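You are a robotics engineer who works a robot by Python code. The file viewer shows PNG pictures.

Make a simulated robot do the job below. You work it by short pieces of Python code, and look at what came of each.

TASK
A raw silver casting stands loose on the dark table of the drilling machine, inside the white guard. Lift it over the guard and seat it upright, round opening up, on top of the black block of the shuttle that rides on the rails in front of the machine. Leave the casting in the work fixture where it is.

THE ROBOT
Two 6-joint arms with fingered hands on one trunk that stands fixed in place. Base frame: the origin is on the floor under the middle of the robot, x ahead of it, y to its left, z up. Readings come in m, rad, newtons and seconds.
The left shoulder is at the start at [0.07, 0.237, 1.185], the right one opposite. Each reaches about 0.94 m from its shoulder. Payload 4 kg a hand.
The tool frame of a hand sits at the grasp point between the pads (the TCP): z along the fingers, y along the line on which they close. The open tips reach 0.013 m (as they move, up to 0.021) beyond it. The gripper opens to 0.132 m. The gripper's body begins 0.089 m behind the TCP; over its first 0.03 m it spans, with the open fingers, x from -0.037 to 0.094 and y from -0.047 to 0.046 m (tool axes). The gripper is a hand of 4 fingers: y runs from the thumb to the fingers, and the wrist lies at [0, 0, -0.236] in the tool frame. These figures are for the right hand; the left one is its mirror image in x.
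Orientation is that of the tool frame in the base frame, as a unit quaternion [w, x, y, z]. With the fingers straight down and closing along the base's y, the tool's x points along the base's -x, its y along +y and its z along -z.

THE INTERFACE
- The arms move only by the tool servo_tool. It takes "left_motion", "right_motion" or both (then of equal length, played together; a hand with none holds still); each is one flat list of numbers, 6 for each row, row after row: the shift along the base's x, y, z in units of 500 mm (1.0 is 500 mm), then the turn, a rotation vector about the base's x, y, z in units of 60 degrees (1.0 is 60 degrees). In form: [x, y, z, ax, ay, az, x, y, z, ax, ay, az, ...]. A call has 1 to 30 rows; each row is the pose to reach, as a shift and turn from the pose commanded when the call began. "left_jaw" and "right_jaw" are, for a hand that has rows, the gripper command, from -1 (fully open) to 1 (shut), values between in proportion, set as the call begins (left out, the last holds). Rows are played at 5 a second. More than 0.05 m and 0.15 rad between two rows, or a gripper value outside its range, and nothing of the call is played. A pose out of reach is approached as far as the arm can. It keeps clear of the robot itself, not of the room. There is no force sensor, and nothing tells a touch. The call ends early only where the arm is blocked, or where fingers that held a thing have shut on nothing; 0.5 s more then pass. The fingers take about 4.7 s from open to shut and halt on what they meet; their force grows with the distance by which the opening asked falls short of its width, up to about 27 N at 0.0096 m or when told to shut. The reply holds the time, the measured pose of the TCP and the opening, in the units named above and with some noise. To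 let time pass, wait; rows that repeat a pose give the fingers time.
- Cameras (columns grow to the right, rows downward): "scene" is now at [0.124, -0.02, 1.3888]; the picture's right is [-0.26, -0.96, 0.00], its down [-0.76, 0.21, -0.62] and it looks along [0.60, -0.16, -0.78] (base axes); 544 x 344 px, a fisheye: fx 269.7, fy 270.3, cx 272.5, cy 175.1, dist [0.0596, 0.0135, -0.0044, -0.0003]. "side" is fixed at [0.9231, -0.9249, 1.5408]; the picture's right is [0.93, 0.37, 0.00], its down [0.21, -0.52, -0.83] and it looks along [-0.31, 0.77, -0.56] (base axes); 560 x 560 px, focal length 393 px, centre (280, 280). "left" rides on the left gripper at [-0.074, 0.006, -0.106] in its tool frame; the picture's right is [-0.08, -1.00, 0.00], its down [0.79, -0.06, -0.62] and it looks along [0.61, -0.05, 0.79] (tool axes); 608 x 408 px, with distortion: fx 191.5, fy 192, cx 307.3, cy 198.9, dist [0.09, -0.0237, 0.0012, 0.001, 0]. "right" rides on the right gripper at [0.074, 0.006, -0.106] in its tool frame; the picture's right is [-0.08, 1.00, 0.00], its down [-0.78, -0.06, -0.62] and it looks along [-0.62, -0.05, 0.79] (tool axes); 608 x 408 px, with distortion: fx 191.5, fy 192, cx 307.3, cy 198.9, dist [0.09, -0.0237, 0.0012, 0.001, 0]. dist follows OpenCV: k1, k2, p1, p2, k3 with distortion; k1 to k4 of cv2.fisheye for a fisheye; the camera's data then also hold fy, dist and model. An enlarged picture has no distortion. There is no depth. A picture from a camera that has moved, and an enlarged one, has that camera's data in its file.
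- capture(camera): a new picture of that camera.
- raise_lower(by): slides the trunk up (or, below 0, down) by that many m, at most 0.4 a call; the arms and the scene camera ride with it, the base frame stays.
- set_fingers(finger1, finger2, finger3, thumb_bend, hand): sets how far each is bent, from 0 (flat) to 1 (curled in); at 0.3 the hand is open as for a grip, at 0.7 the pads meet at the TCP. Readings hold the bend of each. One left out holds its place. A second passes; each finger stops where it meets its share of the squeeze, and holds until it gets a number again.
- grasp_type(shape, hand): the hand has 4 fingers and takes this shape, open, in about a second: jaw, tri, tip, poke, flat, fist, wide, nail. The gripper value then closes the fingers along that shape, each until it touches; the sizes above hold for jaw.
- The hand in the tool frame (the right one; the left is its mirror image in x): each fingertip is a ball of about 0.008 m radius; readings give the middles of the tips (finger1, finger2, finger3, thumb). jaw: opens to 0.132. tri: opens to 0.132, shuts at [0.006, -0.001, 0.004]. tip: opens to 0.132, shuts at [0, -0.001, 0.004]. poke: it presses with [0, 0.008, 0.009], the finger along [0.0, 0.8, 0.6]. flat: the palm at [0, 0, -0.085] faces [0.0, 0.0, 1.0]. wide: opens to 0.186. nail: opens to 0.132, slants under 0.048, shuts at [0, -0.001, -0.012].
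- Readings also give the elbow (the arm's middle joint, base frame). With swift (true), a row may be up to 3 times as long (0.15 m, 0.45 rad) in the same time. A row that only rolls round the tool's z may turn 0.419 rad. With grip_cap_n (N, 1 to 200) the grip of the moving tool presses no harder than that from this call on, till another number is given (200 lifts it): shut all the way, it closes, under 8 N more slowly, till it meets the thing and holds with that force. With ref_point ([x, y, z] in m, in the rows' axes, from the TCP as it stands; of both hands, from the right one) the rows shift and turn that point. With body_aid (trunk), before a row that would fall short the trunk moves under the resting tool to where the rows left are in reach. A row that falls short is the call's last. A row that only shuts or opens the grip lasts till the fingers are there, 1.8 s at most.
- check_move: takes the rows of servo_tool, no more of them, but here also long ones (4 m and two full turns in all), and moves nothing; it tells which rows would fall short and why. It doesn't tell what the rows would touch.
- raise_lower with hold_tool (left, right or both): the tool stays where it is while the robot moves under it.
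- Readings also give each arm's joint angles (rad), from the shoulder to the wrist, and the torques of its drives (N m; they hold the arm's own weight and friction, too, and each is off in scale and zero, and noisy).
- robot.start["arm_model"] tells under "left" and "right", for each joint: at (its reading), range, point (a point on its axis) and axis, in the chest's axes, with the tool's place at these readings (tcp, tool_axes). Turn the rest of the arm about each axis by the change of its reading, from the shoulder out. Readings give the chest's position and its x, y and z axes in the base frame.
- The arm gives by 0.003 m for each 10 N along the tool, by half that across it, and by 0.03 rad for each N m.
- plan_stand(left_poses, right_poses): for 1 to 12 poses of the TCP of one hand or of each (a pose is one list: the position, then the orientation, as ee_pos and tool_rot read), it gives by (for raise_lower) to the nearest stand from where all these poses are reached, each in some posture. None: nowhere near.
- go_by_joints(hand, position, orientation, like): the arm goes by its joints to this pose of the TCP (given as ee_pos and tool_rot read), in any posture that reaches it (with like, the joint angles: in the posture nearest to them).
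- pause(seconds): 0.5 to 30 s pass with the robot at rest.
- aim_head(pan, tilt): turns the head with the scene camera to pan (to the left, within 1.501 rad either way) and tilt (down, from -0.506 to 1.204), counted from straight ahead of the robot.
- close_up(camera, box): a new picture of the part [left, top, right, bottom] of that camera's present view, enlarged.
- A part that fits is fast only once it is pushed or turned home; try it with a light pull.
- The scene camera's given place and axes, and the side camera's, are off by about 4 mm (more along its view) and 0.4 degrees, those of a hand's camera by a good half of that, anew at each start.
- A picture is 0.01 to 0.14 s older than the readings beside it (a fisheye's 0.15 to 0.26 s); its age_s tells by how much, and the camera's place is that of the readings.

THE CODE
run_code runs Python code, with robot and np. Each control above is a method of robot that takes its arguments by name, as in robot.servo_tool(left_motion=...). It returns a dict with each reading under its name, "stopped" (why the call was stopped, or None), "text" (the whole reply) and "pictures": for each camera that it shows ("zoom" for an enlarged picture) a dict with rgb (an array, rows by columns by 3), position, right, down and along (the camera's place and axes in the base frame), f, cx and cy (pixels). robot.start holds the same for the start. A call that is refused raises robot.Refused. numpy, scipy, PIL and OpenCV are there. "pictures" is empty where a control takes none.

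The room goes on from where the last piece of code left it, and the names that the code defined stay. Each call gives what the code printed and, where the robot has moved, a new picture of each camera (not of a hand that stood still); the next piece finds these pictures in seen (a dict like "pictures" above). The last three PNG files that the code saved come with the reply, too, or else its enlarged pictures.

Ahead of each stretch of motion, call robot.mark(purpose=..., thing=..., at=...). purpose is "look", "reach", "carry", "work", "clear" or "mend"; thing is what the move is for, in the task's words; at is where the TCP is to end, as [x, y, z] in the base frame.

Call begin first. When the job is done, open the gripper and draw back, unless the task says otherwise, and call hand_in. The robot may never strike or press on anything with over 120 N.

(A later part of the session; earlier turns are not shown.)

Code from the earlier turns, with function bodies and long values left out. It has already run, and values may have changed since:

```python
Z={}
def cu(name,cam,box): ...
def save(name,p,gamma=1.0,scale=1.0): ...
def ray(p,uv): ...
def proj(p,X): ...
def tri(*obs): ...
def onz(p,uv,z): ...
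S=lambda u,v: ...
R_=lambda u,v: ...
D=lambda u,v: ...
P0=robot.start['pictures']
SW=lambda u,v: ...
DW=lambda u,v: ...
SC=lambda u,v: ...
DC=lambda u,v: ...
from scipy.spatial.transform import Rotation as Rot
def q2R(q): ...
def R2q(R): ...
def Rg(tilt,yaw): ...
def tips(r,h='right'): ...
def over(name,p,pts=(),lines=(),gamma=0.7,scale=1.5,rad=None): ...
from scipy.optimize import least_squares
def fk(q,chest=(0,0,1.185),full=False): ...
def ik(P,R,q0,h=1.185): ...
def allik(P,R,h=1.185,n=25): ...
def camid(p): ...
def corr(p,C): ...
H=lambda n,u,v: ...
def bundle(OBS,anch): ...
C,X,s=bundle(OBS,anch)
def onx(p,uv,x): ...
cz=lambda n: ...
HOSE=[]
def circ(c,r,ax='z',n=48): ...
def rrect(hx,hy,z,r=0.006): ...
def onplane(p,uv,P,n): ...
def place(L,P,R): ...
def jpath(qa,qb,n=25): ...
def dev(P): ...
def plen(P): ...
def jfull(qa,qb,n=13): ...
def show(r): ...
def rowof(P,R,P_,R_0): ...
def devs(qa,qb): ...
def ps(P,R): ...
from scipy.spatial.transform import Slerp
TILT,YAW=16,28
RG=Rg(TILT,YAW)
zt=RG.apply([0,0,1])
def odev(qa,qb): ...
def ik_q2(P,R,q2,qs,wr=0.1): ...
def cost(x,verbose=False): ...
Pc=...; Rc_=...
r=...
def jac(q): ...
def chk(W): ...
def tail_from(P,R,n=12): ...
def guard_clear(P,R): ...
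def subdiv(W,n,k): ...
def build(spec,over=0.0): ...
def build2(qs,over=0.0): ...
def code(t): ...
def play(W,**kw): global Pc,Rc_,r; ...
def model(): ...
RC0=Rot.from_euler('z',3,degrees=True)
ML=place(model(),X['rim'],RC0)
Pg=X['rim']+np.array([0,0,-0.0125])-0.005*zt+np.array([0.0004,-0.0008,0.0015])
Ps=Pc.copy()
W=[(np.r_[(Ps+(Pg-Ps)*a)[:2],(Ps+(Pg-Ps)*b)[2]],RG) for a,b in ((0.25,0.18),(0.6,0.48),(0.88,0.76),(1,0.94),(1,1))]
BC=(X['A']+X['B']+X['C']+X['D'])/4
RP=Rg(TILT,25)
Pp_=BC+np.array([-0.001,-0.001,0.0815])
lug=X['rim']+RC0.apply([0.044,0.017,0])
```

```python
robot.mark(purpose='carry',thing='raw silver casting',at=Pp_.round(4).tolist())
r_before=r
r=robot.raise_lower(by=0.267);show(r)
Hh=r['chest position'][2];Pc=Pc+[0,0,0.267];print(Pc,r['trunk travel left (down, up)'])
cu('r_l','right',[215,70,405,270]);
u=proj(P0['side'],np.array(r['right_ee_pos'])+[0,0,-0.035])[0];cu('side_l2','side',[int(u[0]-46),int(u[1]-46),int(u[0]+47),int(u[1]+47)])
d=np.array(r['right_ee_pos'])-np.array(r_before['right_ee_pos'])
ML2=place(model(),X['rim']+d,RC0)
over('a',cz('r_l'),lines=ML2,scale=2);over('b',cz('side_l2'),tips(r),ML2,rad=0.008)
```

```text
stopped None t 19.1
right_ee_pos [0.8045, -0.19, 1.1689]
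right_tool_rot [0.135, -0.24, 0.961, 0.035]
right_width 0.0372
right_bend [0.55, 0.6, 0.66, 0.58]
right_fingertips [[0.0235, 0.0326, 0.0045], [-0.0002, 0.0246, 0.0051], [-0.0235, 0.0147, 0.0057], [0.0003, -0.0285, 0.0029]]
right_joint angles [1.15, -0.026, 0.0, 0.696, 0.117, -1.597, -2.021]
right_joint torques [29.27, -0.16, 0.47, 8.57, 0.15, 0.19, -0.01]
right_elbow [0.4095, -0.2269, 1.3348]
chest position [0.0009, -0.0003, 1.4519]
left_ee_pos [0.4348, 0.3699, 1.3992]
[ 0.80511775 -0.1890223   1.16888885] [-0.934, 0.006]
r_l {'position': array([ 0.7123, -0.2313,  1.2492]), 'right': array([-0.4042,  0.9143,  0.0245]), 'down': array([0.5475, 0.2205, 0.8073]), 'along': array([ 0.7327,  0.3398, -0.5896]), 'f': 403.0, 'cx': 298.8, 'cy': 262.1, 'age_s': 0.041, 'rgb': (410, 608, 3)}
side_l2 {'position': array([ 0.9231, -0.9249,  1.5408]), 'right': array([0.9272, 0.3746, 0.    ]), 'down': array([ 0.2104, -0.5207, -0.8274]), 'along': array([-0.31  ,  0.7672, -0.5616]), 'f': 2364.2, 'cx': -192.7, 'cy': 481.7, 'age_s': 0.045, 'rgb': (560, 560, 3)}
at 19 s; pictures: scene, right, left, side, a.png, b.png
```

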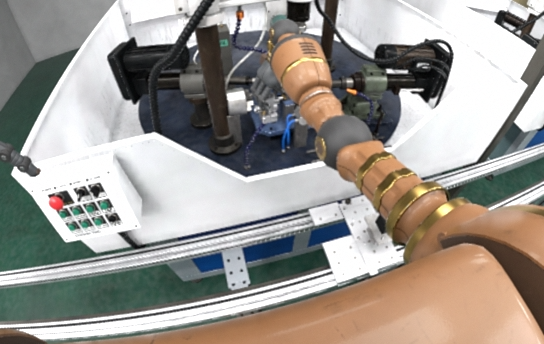

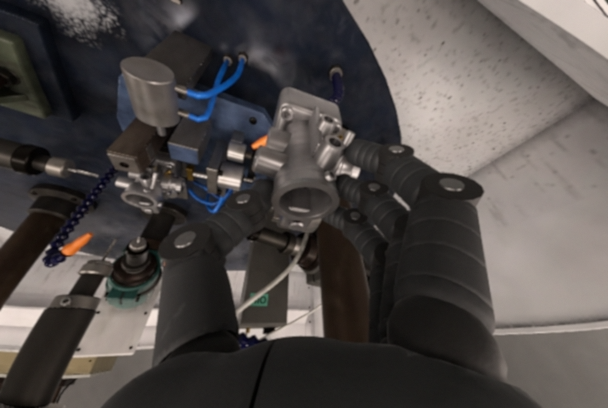

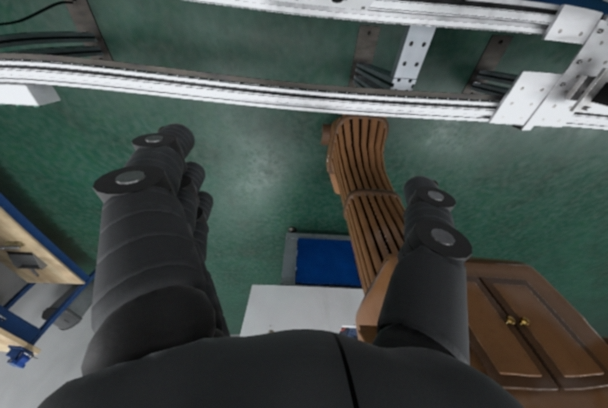

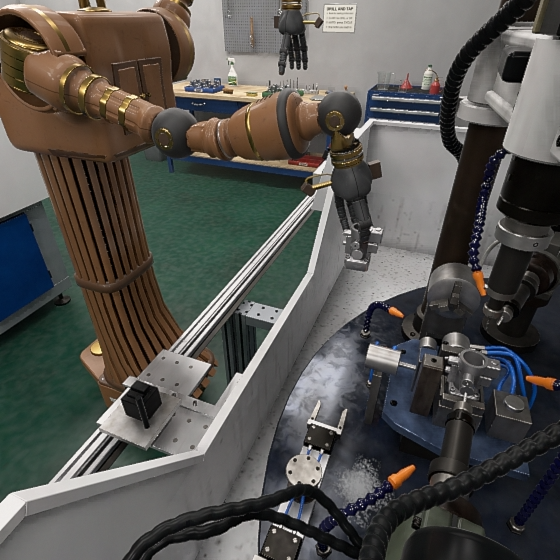

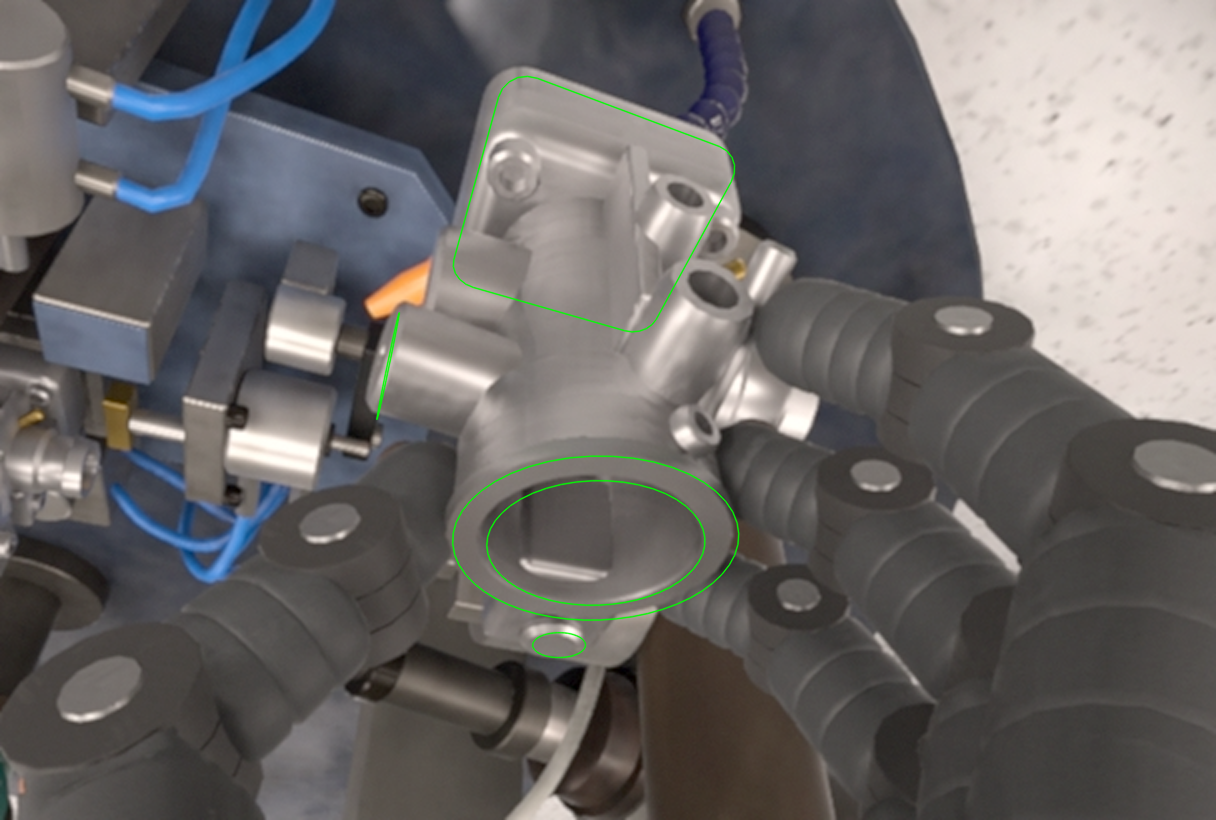

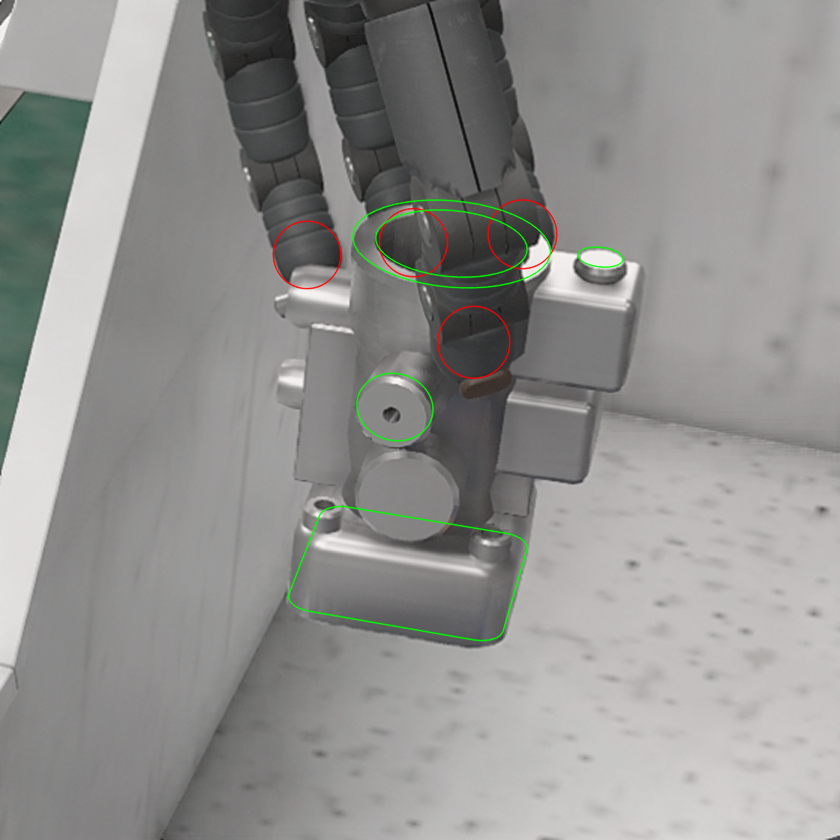

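```python
RP=Rg(TILT,26);Ph=np.array([0.4378-0.0018,-0.5247-0.0012,0.9815])
Ps=Pc.copy();sl=Slerp([0,1],Rot.concatenate([Rc_,RP]))
us=[0.025,0.08,0.155,0.24,0.325,0.41,0.495,0.575,0.655,0.73,0.80,0.86,0.91,0.95,0.978,0.995,1.0]
W=[(Ps+(Ph-Ps)*np.array([u,u,0.2*u+0.8*u**2]),sl(u)) for u in us]
q=np.array(r['right_joint angles']);Pp=Ps
for P,R in W:
    q,e=ik(P,R,q,Hh);print(P.round(3),round(np.linalg.norm(P-Pp),3),q.round(2),round(e,4));Pp=P
t=chk(W);print(t)
if t.startswith('every'):
    robot.mark(purpose='carry',thing='raw silver casting',at=[0.436,-0.526,0.9535])
    play(W)
    cu('r_h','right',[225,45,385,240]);cu('side_h1','side',[85,335,185,435])
    sp=robot.capture(camera='scene')['pictures']['scene'];u=proj(sp,[0.438,-0.525,0.92])[0];cu('scene_h1','scene',[int(u[0]-32),int(u[1]-32),int(u[0]+32),int(u[1]+32)])
    save('a',Z['r_h'],0.6,2);save('b',Z['side_h1'],0.6,1.5);save('c',Z['scene_h1'],0.7,1.5)
```

```text
[ 0.796 -0.197  1.168] 0.013 [ 1.1  -0.01  0.    0.78  0.12 -1.64 -2.02] 0.0
[ 0.776 -0.216  1.165] 0.028 [ 1.01  0.02  0.    0.95  0.14 -1.72 -2.03] 0.0
[ 0.748 -0.241  1.159] 0.038 [ 0.91  0.07  0.    1.13  0.18 -1.8  -2.04] 0.0
[ 0.717 -0.27   1.151] 0.043 [ 0.81  0.13  0.    1.29  0.25 -1.86 -2.03] 0.0
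[ 0.685 -0.299  1.141] 0.044 [ 0.72  0.21  0.    1.42  0.33 -1.9  -2.02] 0.0
[ 0.654 -0.327  1.128] 0.044 [ 0.62  0.3   0.    1.53  0.43 -1.9  -2.  ] 0.0
[ 0.622 -0.356  1.114] 0.045 [ 0.52  0.41  0.    1.62  0.55 -1.88 -1.97] 0.0
[ 0.593 -0.383  1.098] 0.043 [ 0.41  0.52  0.    1.68  0.67 -1.82 -1.93] 0.0
[ 0.563 -0.41   1.08 ] 0.044 [ 0.3   0.65  0.    1.73  0.79 -1.73 -1.9 ] 0.0
[ 0.536 -0.435  1.062] 0.042 [ 0.18  0.78  0.    1.76  0.9  -1.61 -1.88] 0.0
[ 0.51  -0.459  1.043] 0.04 [ 0.05  0.9   0.    1.77  1.   -1.48 -1.87] 0.0
[ 0.488 -0.479  1.026] 0.035 [-0.07  1.    0.    1.77  1.08 -1.34 -1.87] 0.0
[ 0.469 -0.496  1.011] 0.029 [-0.17  1.08  0.    1.76  1.15 -1.22 -1.88] 0.0
[ 0.454 -0.509  0.998] 0.024 [-0.26  1.15  0.    1.74  1.2  -1.12 -1.89] 0.0
[ 0.444 -0.518  0.989] 0.017 [-0.32  1.18  0.    1.73  1.24 -1.05 -1.91] 0.0
[ 0.438 -0.524  0.983] 0.01 [-0.35  1.21  0.    1.72  1.26 -1.01 -1.92] 0.0
[ 0.436 -0.526  0.982] 0.003 [-0.36  1.21  0.    1.72  1.27 -1.   -1.92] 0.0
every row is in reach
stopped None t 22.8
right_ee_pos [0.4333, -0.5273, 0.9812]
right_tool_rot [0.136, -0.222, 0.965, 0.032]
right_width 0.0369
right_bend [0.55, 0.6, 0.66, 0.58]
right_fingertips [[0.0235, 0.0326, 0.0045], [-0.0002, 0.0246, 0.0051], [-0.0235, 0.0147, 0.0057], [0.0003, -0.0285, 0.0029]]
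right_joint angles [-0.372, 1.223, 0.0, 1.719, 1.276, -0.986, -1.922]
right_joint torques [9.07, 16.24, 0.12, 2.76, 0.07, 0.24, -0.07]
right_elbow [0.0563, -0.5725, 1.3261]
chest position [0.0006, -0.0004, 1.4507]
left_ee_pos [0.4352, 0.3694, 1.3993]
err mm [-2.7 -1.4 -0.3] deg [ 0.1  -0.02 -0.08]
r_h {'position': array([ 0.3421, -0.5656,  1.0615]), 'right': array([-0.3691,  0.9292,  0.02  ]), 'down': array([0.5512, 0.2015, 0.8097]), 'along': array([ 0.7482,  0.3099, -0.5866]), 'f': 417.1, 'cx': 308.9, 'cy': 320.7, 'age_s': 0.026, 'rgb': (410, 608, 3)}
side_h1 {'position': array([ 0.9231, -0.9249,  1.5408]), 'right': array([0.9272, 0.3746, 0.    ]), 'down': array([ 0.2104, -0.5207, -0.8274]), 'along': array([-0.31  ,  0.7672, -0.5616]), 'f': 2198.7, 'cx': 1092.0, 'cy': -308.0, 'age_s': 0.029, 'rgb': (560, 560, 3)}
scene_h1 {'position': array([ 0.1241, -0.0205,  1.6555]), 'right': array([-2.625e-01, -9.649e-01, -2.000e-04]), 'down': array([-0.7558,  0.2057, -0.6216]), 'along': array([ 0.5998, -0.163 , -0.7833]), 'f': 1859.2, 'cx': -628.7, 'cy': 12.1, 'age_s': 0.203, 'rgb': (544, 544, 3)}
at 23 s; pictures: scene, right, side, a.png, b.png, c.png
```

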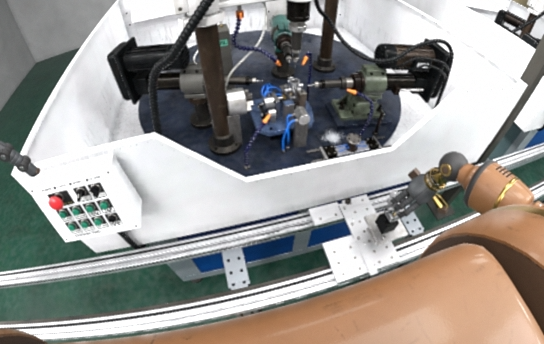

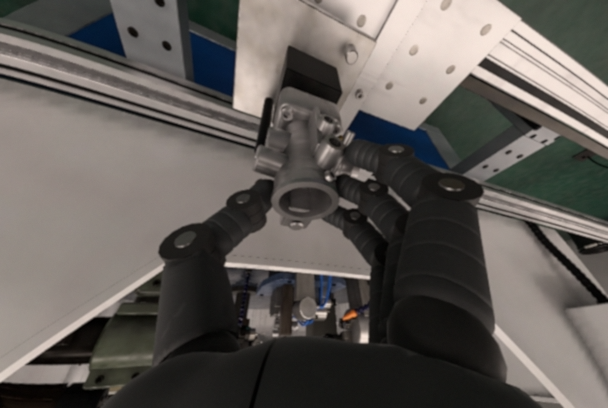

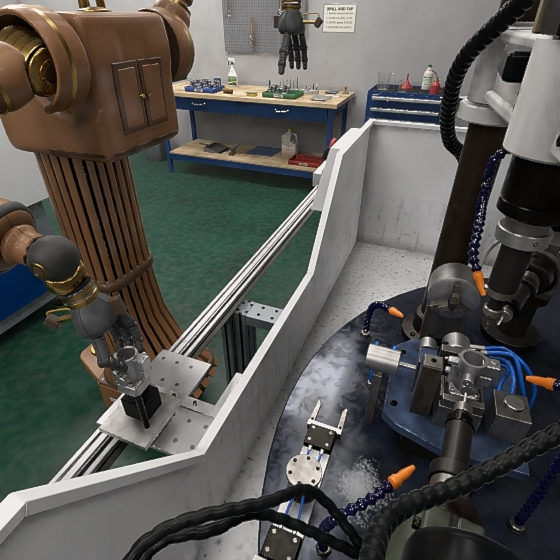

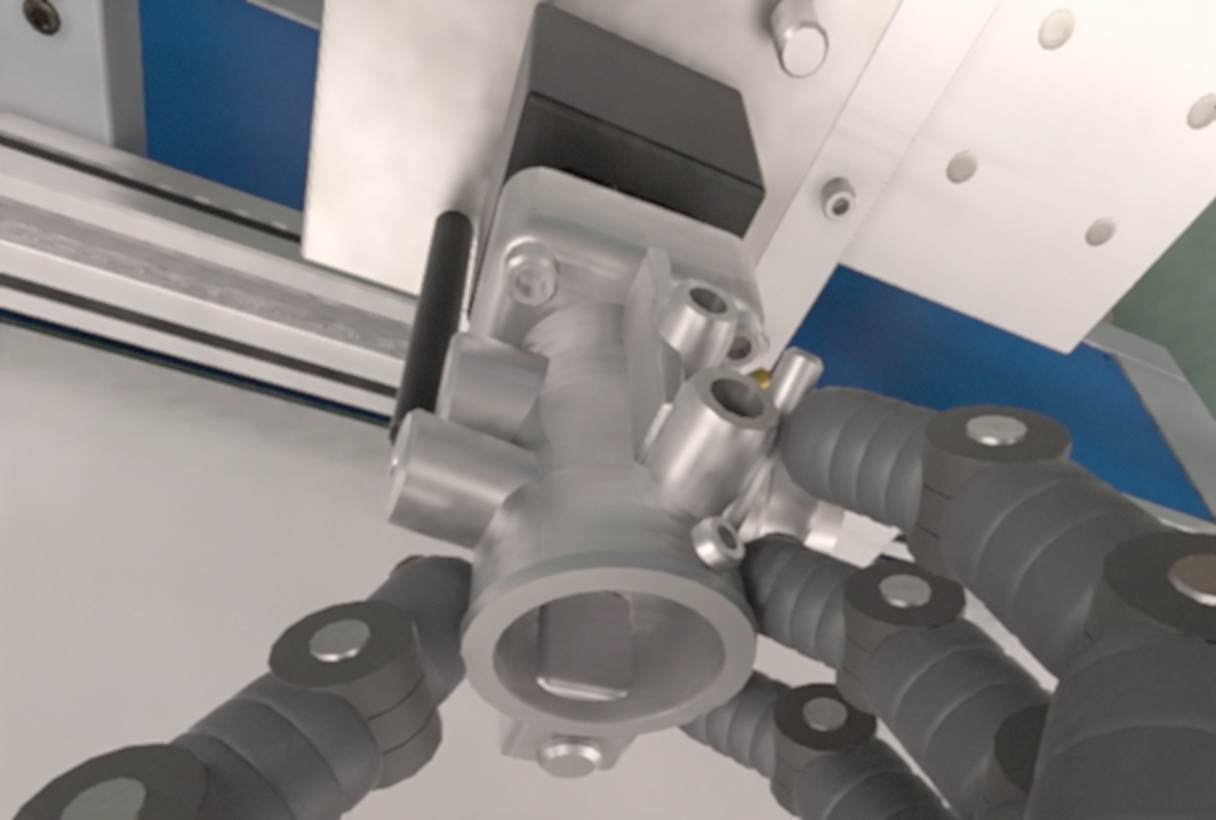

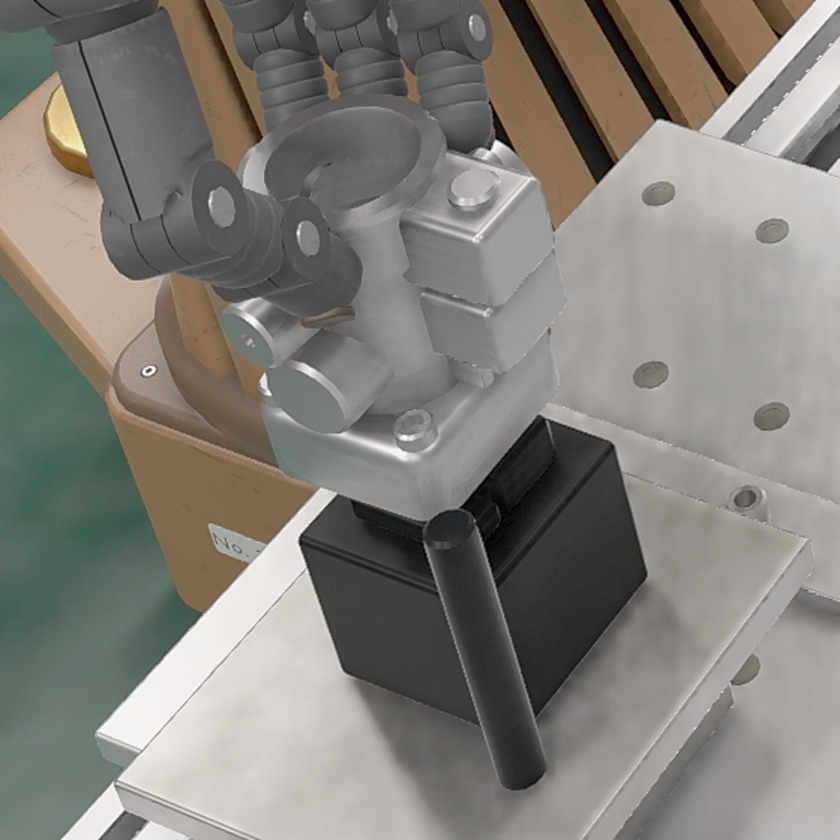

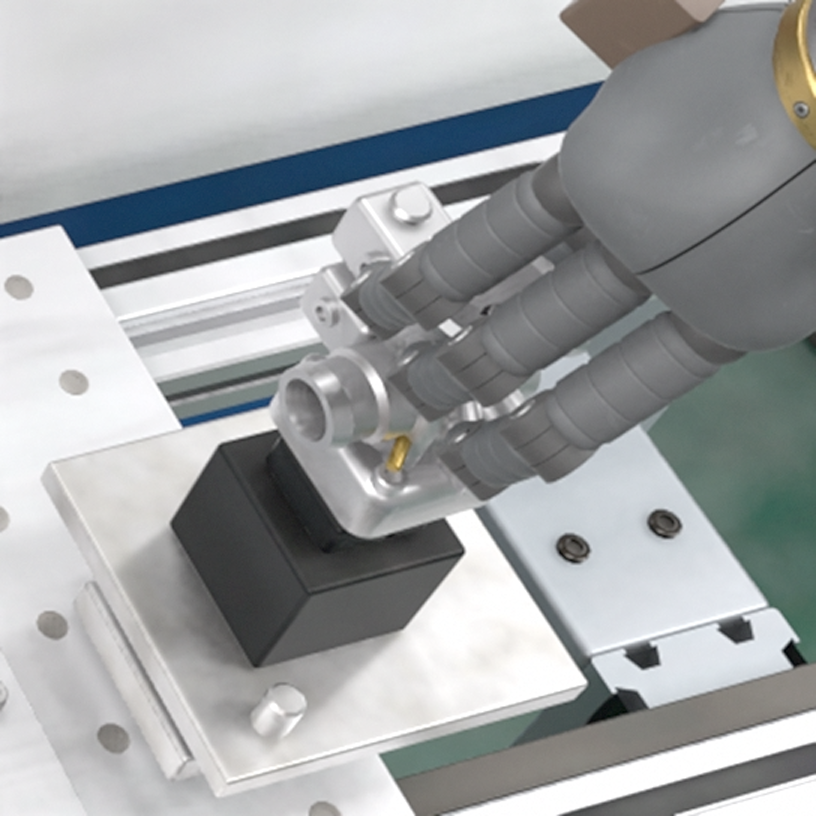

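```python
BX,BY,BZ=0.4378,-0.5248,0.8719
def box(x0,x1,y0,y1,z): return np.array([[x0,y0,z],[x1,y0,z],[x1,y1,z],[x0,y1,z],[x0,y0,z]])
hb=0.027
BL=[box(BX-hb,BX+hb,BY-hb,BY+hb,BZ),box(0.4207,0.4552,-0.5419,-0.5074,BZ)]
cA,cB,cC=np.array([BX+hb,BY+hb,BZ]),np.array([BX-hb,BY+hb,BZ]),np.array([BX-hb,BY-hb,BZ]);dn=np.array([0,0,-0.052])
def reg(p,pairs,sc):
    def mk(x):
        q=dict(p);q['position']=p['position']+x[:3];Rr=Rot.from_rotvec(x[3:])
        for k in('right','down','along'): q[k]=Rr.apply(p[k])
        return q
    f=lambda x:np.r_[np.concatenate([(proj(mk(x),P)[0]*sc-uv)/1.5 for P,uv in pairs]),x[:3]/0.002,x[3:]/0.003]
    s=least_squares(f,np.zeros(6));print('reg',(s.x[:3]*1000).round(1),np.degrees(s.x[3:]).round(2),np.abs(s.fun[:-6]*1.5).max().round(1));return mk(s.x)
pr=reg(cz('r_h'),[(cC,(529,91)),(cB,(765,190)),(cC+dn,(540,2)),(cB+dn,(741,91))],2)
pd=reg(cz('side_h1'),[(cC,(300,538)),(cA,(613,444)),(cA+dn,(647,576)),(cC+dn,(344,672)),(X['pin'],(449,528))],1.5)
psn=reg(cz('scene_h1'),[(cC,(465,551)),(cB,(310,595)),(cA,(220,444)),(cA+dn,(171,523)),(cB+dn,(256,666))],1.5)
toC=lambda P:RC0.inv().apply(P-X['rim'])
s1,e=tri((cz('side_c2'),(208/1.5,597/1.5)),(cz('r_pre'),(493/2,167/2)));print(s1,e)
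F={'rim':np.zeros(3),'top':toC(X['screw']),'s--':toC(s1),'s+-':toC(onz(cz('side_c2'),(470/1.5,660/1.5),s1[2])),
   'boss':toC(tri((cz('side_c2'),(305/1.5,515/1.5)),(cz('r_pre'),(341/2,354/2)))[0]),'xb':toC(tri((cz('side_c2'),(157/1.5,265/1.5)),(cz('r_pre'),(720/2,262/2)))[0])}
print({k:v.round(4) for k,v in F.items()})
def fitpose(obs,P_):
    f=lambda x:np.concatenate([(proj(p,x[:3]+Rot.from_rotvec(x[3:]).apply(F[k]))[0]*sc-uv) for p,sc,k,uv in obs])
    s=least_squares(f,np.r_[P_,0,0,0]);print('res',s.fun.round(1));return s.x[:3],Rot.from_rotvec(s.x[3:])
obs=[(pr,2,'rim',(609,657)),(pr,2,'top',(569,762)),(pr,2,'s--',(530,280)),(pr,2,'xb',(737,397)),(pd,1.5,'rim',(343,160)),(pd,1.5,'top',(472,184)),(pd,1.5,'s+-',(414,423)),(pd,1.5,'boss',(246,341)),(psn,1.5,'top',(414,203))]
Pcs,Rcs=fitpose(obs,[0.436,-0.526,0.988]);base=Pcs+Rcs.apply([0,0,-0.088])
print('rim',Pcs.round(4),'rot',np.degrees(Rcs.as_rotvec()).round(2),'base',base.round(4),'off mm',((base-[BX,BY,BZ])*1000).round(1))
L=place(model(),Pcs,Rcs)+BL
over('a',pr,lines=L,scale=2,gamma=0.6);over('b',pd,lines=L,gamma=0.6);over('c',psn,lines=L)
```

```text
reg [-1.1  1.   0.8] [-0.02  0.05 -0.07] 1.9
reg [-0.4 -0.4 -0.9] [ 0.09 -0.02  0.03] 1.5
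reg [ 0.7 -0.2  0.2] [ 0.03 -0.03  0.01] 2.7
[ 0.7874 -0.2085  0.8476] [0.5, 0.5]
{'rim': array([0., 0., 0.]), 'top': array([ 0.0329,  0.0042, -0.0006]), 's--': array([-0.0196, -0.0199, -0.0605]), 's+-': array([ 0.0194, -0.0208, -0.0605]), 'boss': array([-0.0048, -0.0362, -0.0247]), 'xb': array([-0.0358,  0.0058, -0.0208])}
res [-0.7  2.7 -0.6 -0.4  1.2  2.4 -0.8 -1.3  1.2  0.   1.4  0.8 -1.3  1.5
  1.8 -1.8  4.2  7.5]
rim [ 0.4358 -0.5269  0.9888] rot [ 0.08 -0.68  1.19] base [ 0.4368 -0.5267  0.9008] off mm [-1.  -1.9 28.9]
at 23 s; pictures: a.png, b.png, c.png
```

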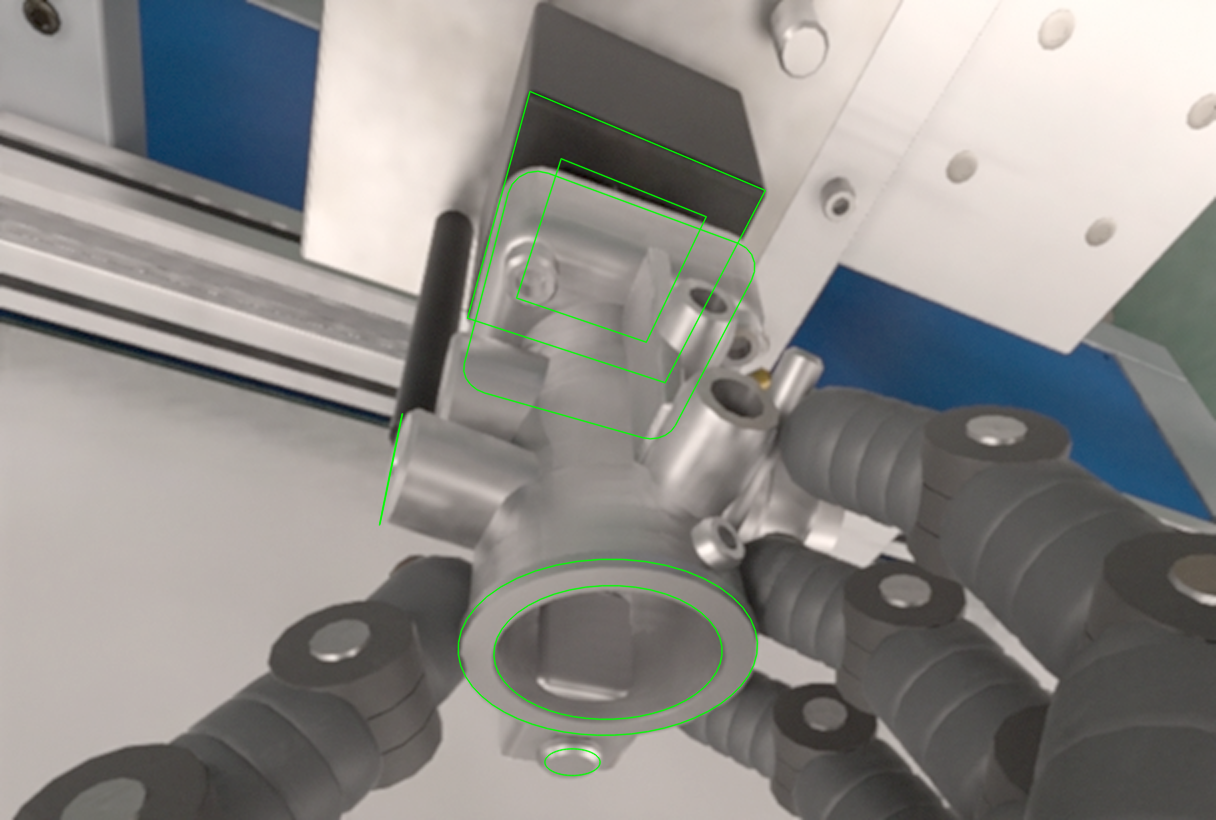

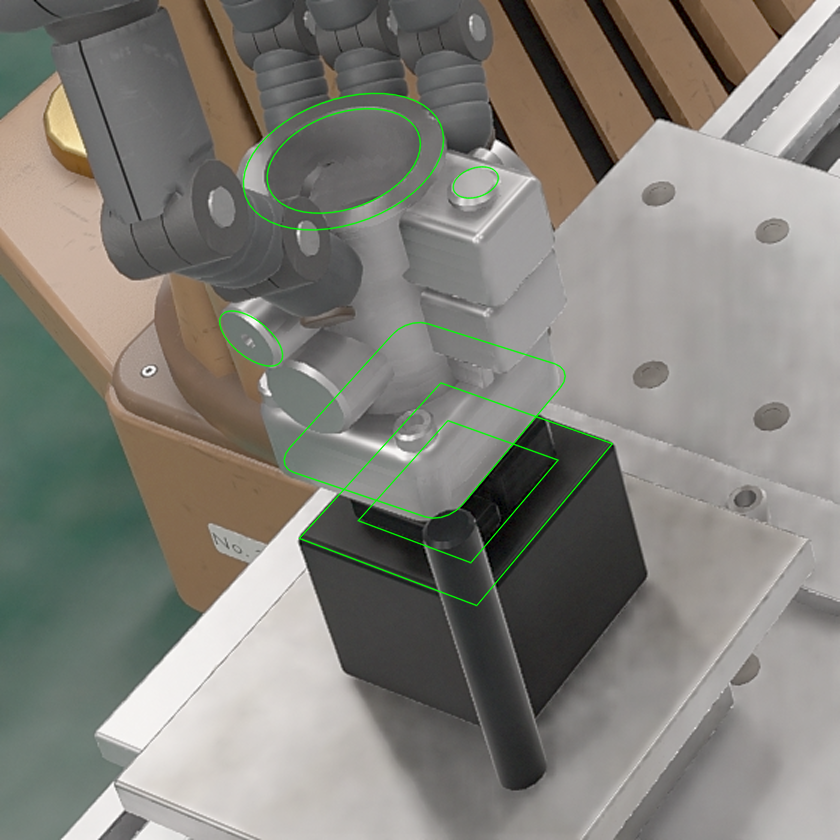

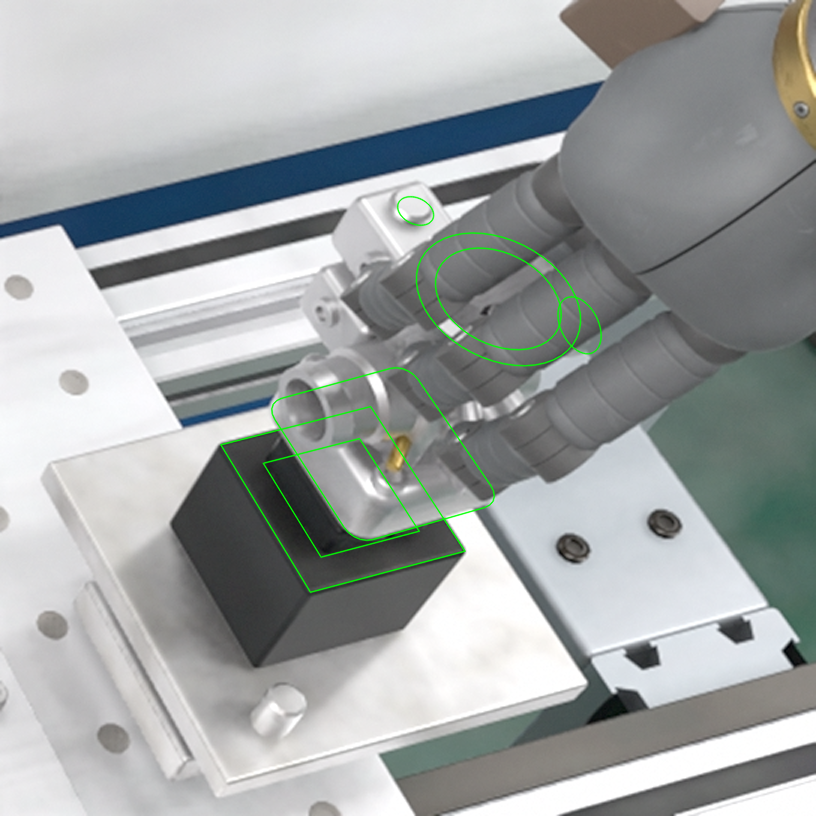

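```python
robot.mark(purpose='carry',thing='raw silver casting',at=[0.4372,-0.524,0.9525])
RP=Rg(TILT,24.5);Ps=Pc.copy();sl=Slerp([0,1],Rot.concatenate([Rc_,RP]));dxy=np.array([0.0014,0.0019,0])
r_h=r
W=[(Ps+dxy*a+[0,0,-dz],sl(a)) for a,dz in ((0.6,0.004),(1,0.009),(1,0.013),(1,0.0175))]
play(W)
def look(tag):
    cu('r_'+tag,'right',[225,45,385,240]);cu('side_'+tag,'side',[85,335,185,435]);cu('scene_'+tag,'scene',[int(u[0]-32),int(u[1]-32),int(u[0]+32),int(u[1]+32)])
u=proj(sp,[0.438,-0.525,0.92])[0]
look('h2')
def same(p,n): 
    q=dict(Z[n])
    for k in('position','right','down','along'): q[k]=p[k]
    return q
L=place(model(),np.array([BX,BY,0.9888-0.0175]),Rot.identity())+BL[:1]
over('a',cz('r_h2'),lines=L,scale=2,gamma=0.6);over('b',same(pd,'side_h2'),lines=L,gamma=0.6);over('c',same(psn,'scene_h2'),lines=L)
```

```text
stopped None t 23.9
right_ee_pos [0.4371, -0.5239, 0.9651]
right_tool_rot [0.136, -0.211, 0.968, 0.03]
right_width 0.0369
right_bend [0.55, 0.6, 0.66, 0.58]
right_fingertips [[0.0235, 0.0326, 0.0045], [-0.0002, 0.0246, 0.0051], [-0.0235, 0.0147, 0.0057], [0.0003, -0.0285, 0.0029]]
right_joint angles [-0.321, 1.127, 0.0, 1.689, 1.197, -1.04, -1.93]
right_joint torques [8.9, 17.13, 0.05, 3.39, 0.06, 0.3, 0.0]
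right_elbow [0.0521, -0.5603, 1.2968]
chest position [0.0008, -0.0004, 1.4508]
left_ee_pos [0.4354, 0.3694, 1.3994]
err mm [-0.3  0.1  1.1] deg [0.04 0.01 0.1 ]
r_h2 {'position': array([ 0.3427, -0.5604,  1.0444]), 'right': array([-0.3474,  0.9375,  0.0222]), 'down': array([0.5573, 0.1874, 0.8089]), 'along': array([ 0.754 ,  0.2934, -0.5876]), 'f': 417.1, 'cx': 308.9, 'cy': 320.7, 'age_s': 0.023, 'rgb': (410, 608, 3)}
side_h2 {'position': array([ 0.9231, -0.9249,  1.5408]), 'right': array([0.9272, 0.3746, 0.    ]), 'down': array([ 0.2104, -0.5207, -0.8274]), 'along': array([-0.31  ,  0.7672, -0.5616]), 'f': 2198.7, 'cx': 1092.0, 'cy': -308.0, 'age_s': 0.026, 'rgb': (560, 560, 3)}
scene_h2 {'position': array([ 0.1243, -0.0204,  1.6555]), 'right': array([-2.625e-01, -9.649e-01, -1.000e-04]), 'down': array([-0.7559,  0.2057, -0.6215]), 'along': array([ 0.5997, -0.163 , -0.7834]), 'f': 1859.2, 'cx': -628.7, 'cy': 12.1, 'age_s': 0.2, 'rgb': (544, 544, 3)}
at 24 s; pictures: scene, right, side, a.png, b.png, c.png
```

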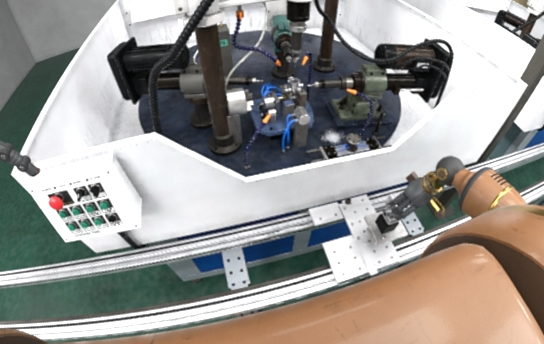

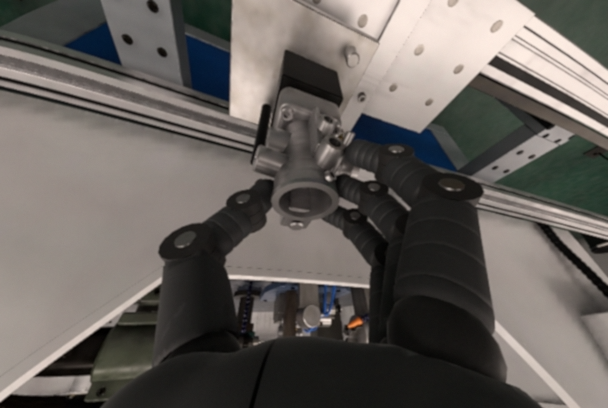

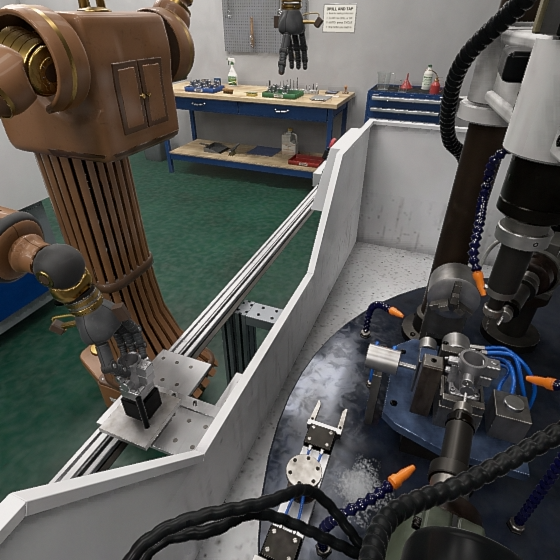

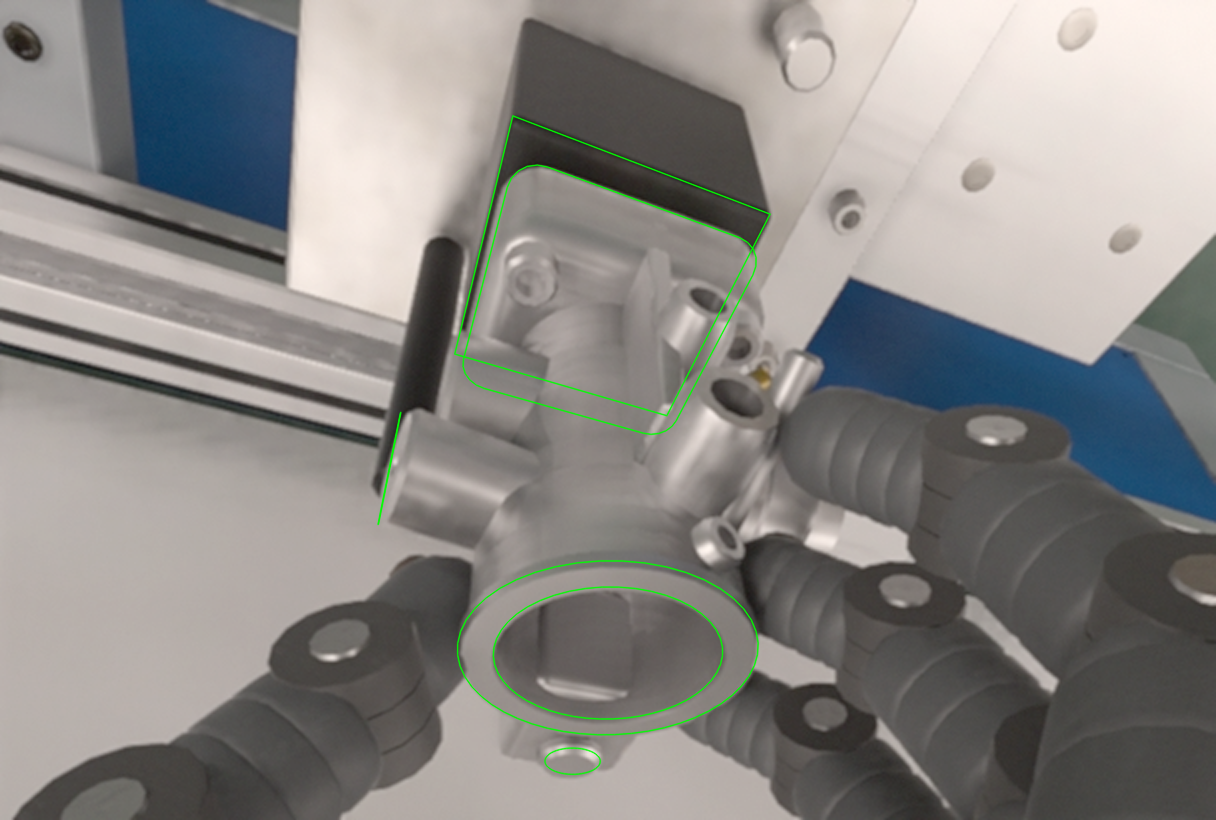

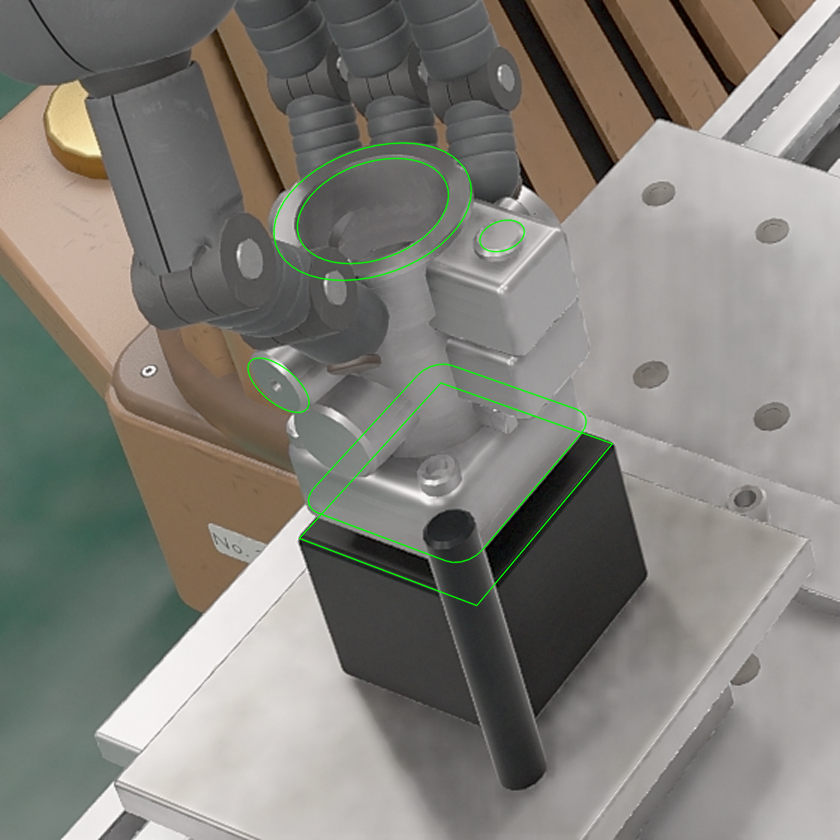

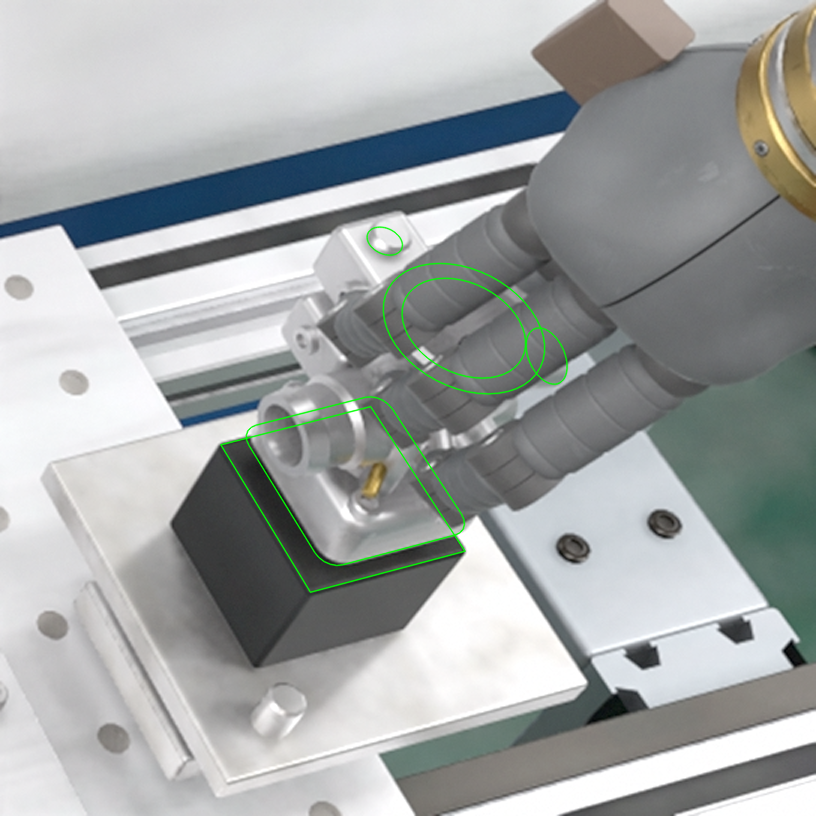

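```python
Ps=Pc.copy()
play([(Ps+[0,0.0002,-dz],RP) for dz in (0.004,0.008,0.0115,0.014)])
look('h3')
L=place(model(),np.array([BX,BY,BZ+0.088]),Rot.identity())+BL[:1]
over('a',cz('r_h3'),lines=L,scale=2,gamma=0.6);over('b',same(pd,'side_h3'),lines=L,gamma=0.6);over('c',same(psn,'scene_h3'),lines=L)
```

```text
stopped None t 25.2
right_ee_pos [0.4375, -0.5253, 0.9542]
right_tool_rot [0.137, -0.212, 0.967, 0.029]
right_width 0.0369
right_bend [0.55, 0.6, 0.66, 0.58]
right_fingertips [[0.0235, 0.0326, 0.0045], [-0.0002, 0.0246, 0.0051], [-0.0235, 0.0147, 0.0057], [0.0003, -0.0285, 0.0029]]
right_joint angles [-0.3, 1.084, 0.0, 1.663, 1.171, -1.052, -1.958]
right_joint torques [6.0, 14.75, 0.34, 3.06, 0.12, 0.33, 0.01]
right_elbow [0.049, -0.5537, 1.2832]
chest position [-0.0003, -0.0005, 1.4513]
left_ee_pos [0.435, 0.3702, 1.399]
err mm [ 0.1 -1.5  4.2] deg [-0.06 -0.14  0.22]
r_h3 {'position': array([ 0.3427, -0.5619,  1.0351]), 'right': array([-0.348 ,  0.9373,  0.0231]), 'down': array([0.5541, 0.1858, 0.8115]), 'along': array([ 0.7562,  0.2952, -0.584 ]), 'f': 417.1, 'cx': 308.9, 'cy': 320.7, 'age_s': 0.037, 'rgb': (410, 608, 3)}
side_h3 {'position': array([ 0.9231, -0.9249,  1.5408]), 'right': array([0.9272, 0.3746, 0.    ]), 'down': array([ 0.2104, -0.5207, -0.8274]), 'along': array([-0.31  ,  0.7672, -0.5616]), 'f': 2198.7, 'cx': 1092.0, 'cy': -308.0, 'age_s': 0.04, 'rgb': (560, 560, 3)}
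scene_h3 {'position': array([ 0.1232, -0.0197,  1.6557]), 'right': array([-2.625e-01, -9.649e-01,  1.000e-04]), 'down': array([-0.7555,  0.2054, -0.6221]), 'along': array([ 0.6003, -0.1634, -0.7829]), 'f': 1859.2, 'cx': -628.7, 'cy': 12.1, 'age_s': 0.214, 'rgb': (544, 544, 3)}
at 25 s; pictures: scene, right, side, a.png, b.png, c.png
```

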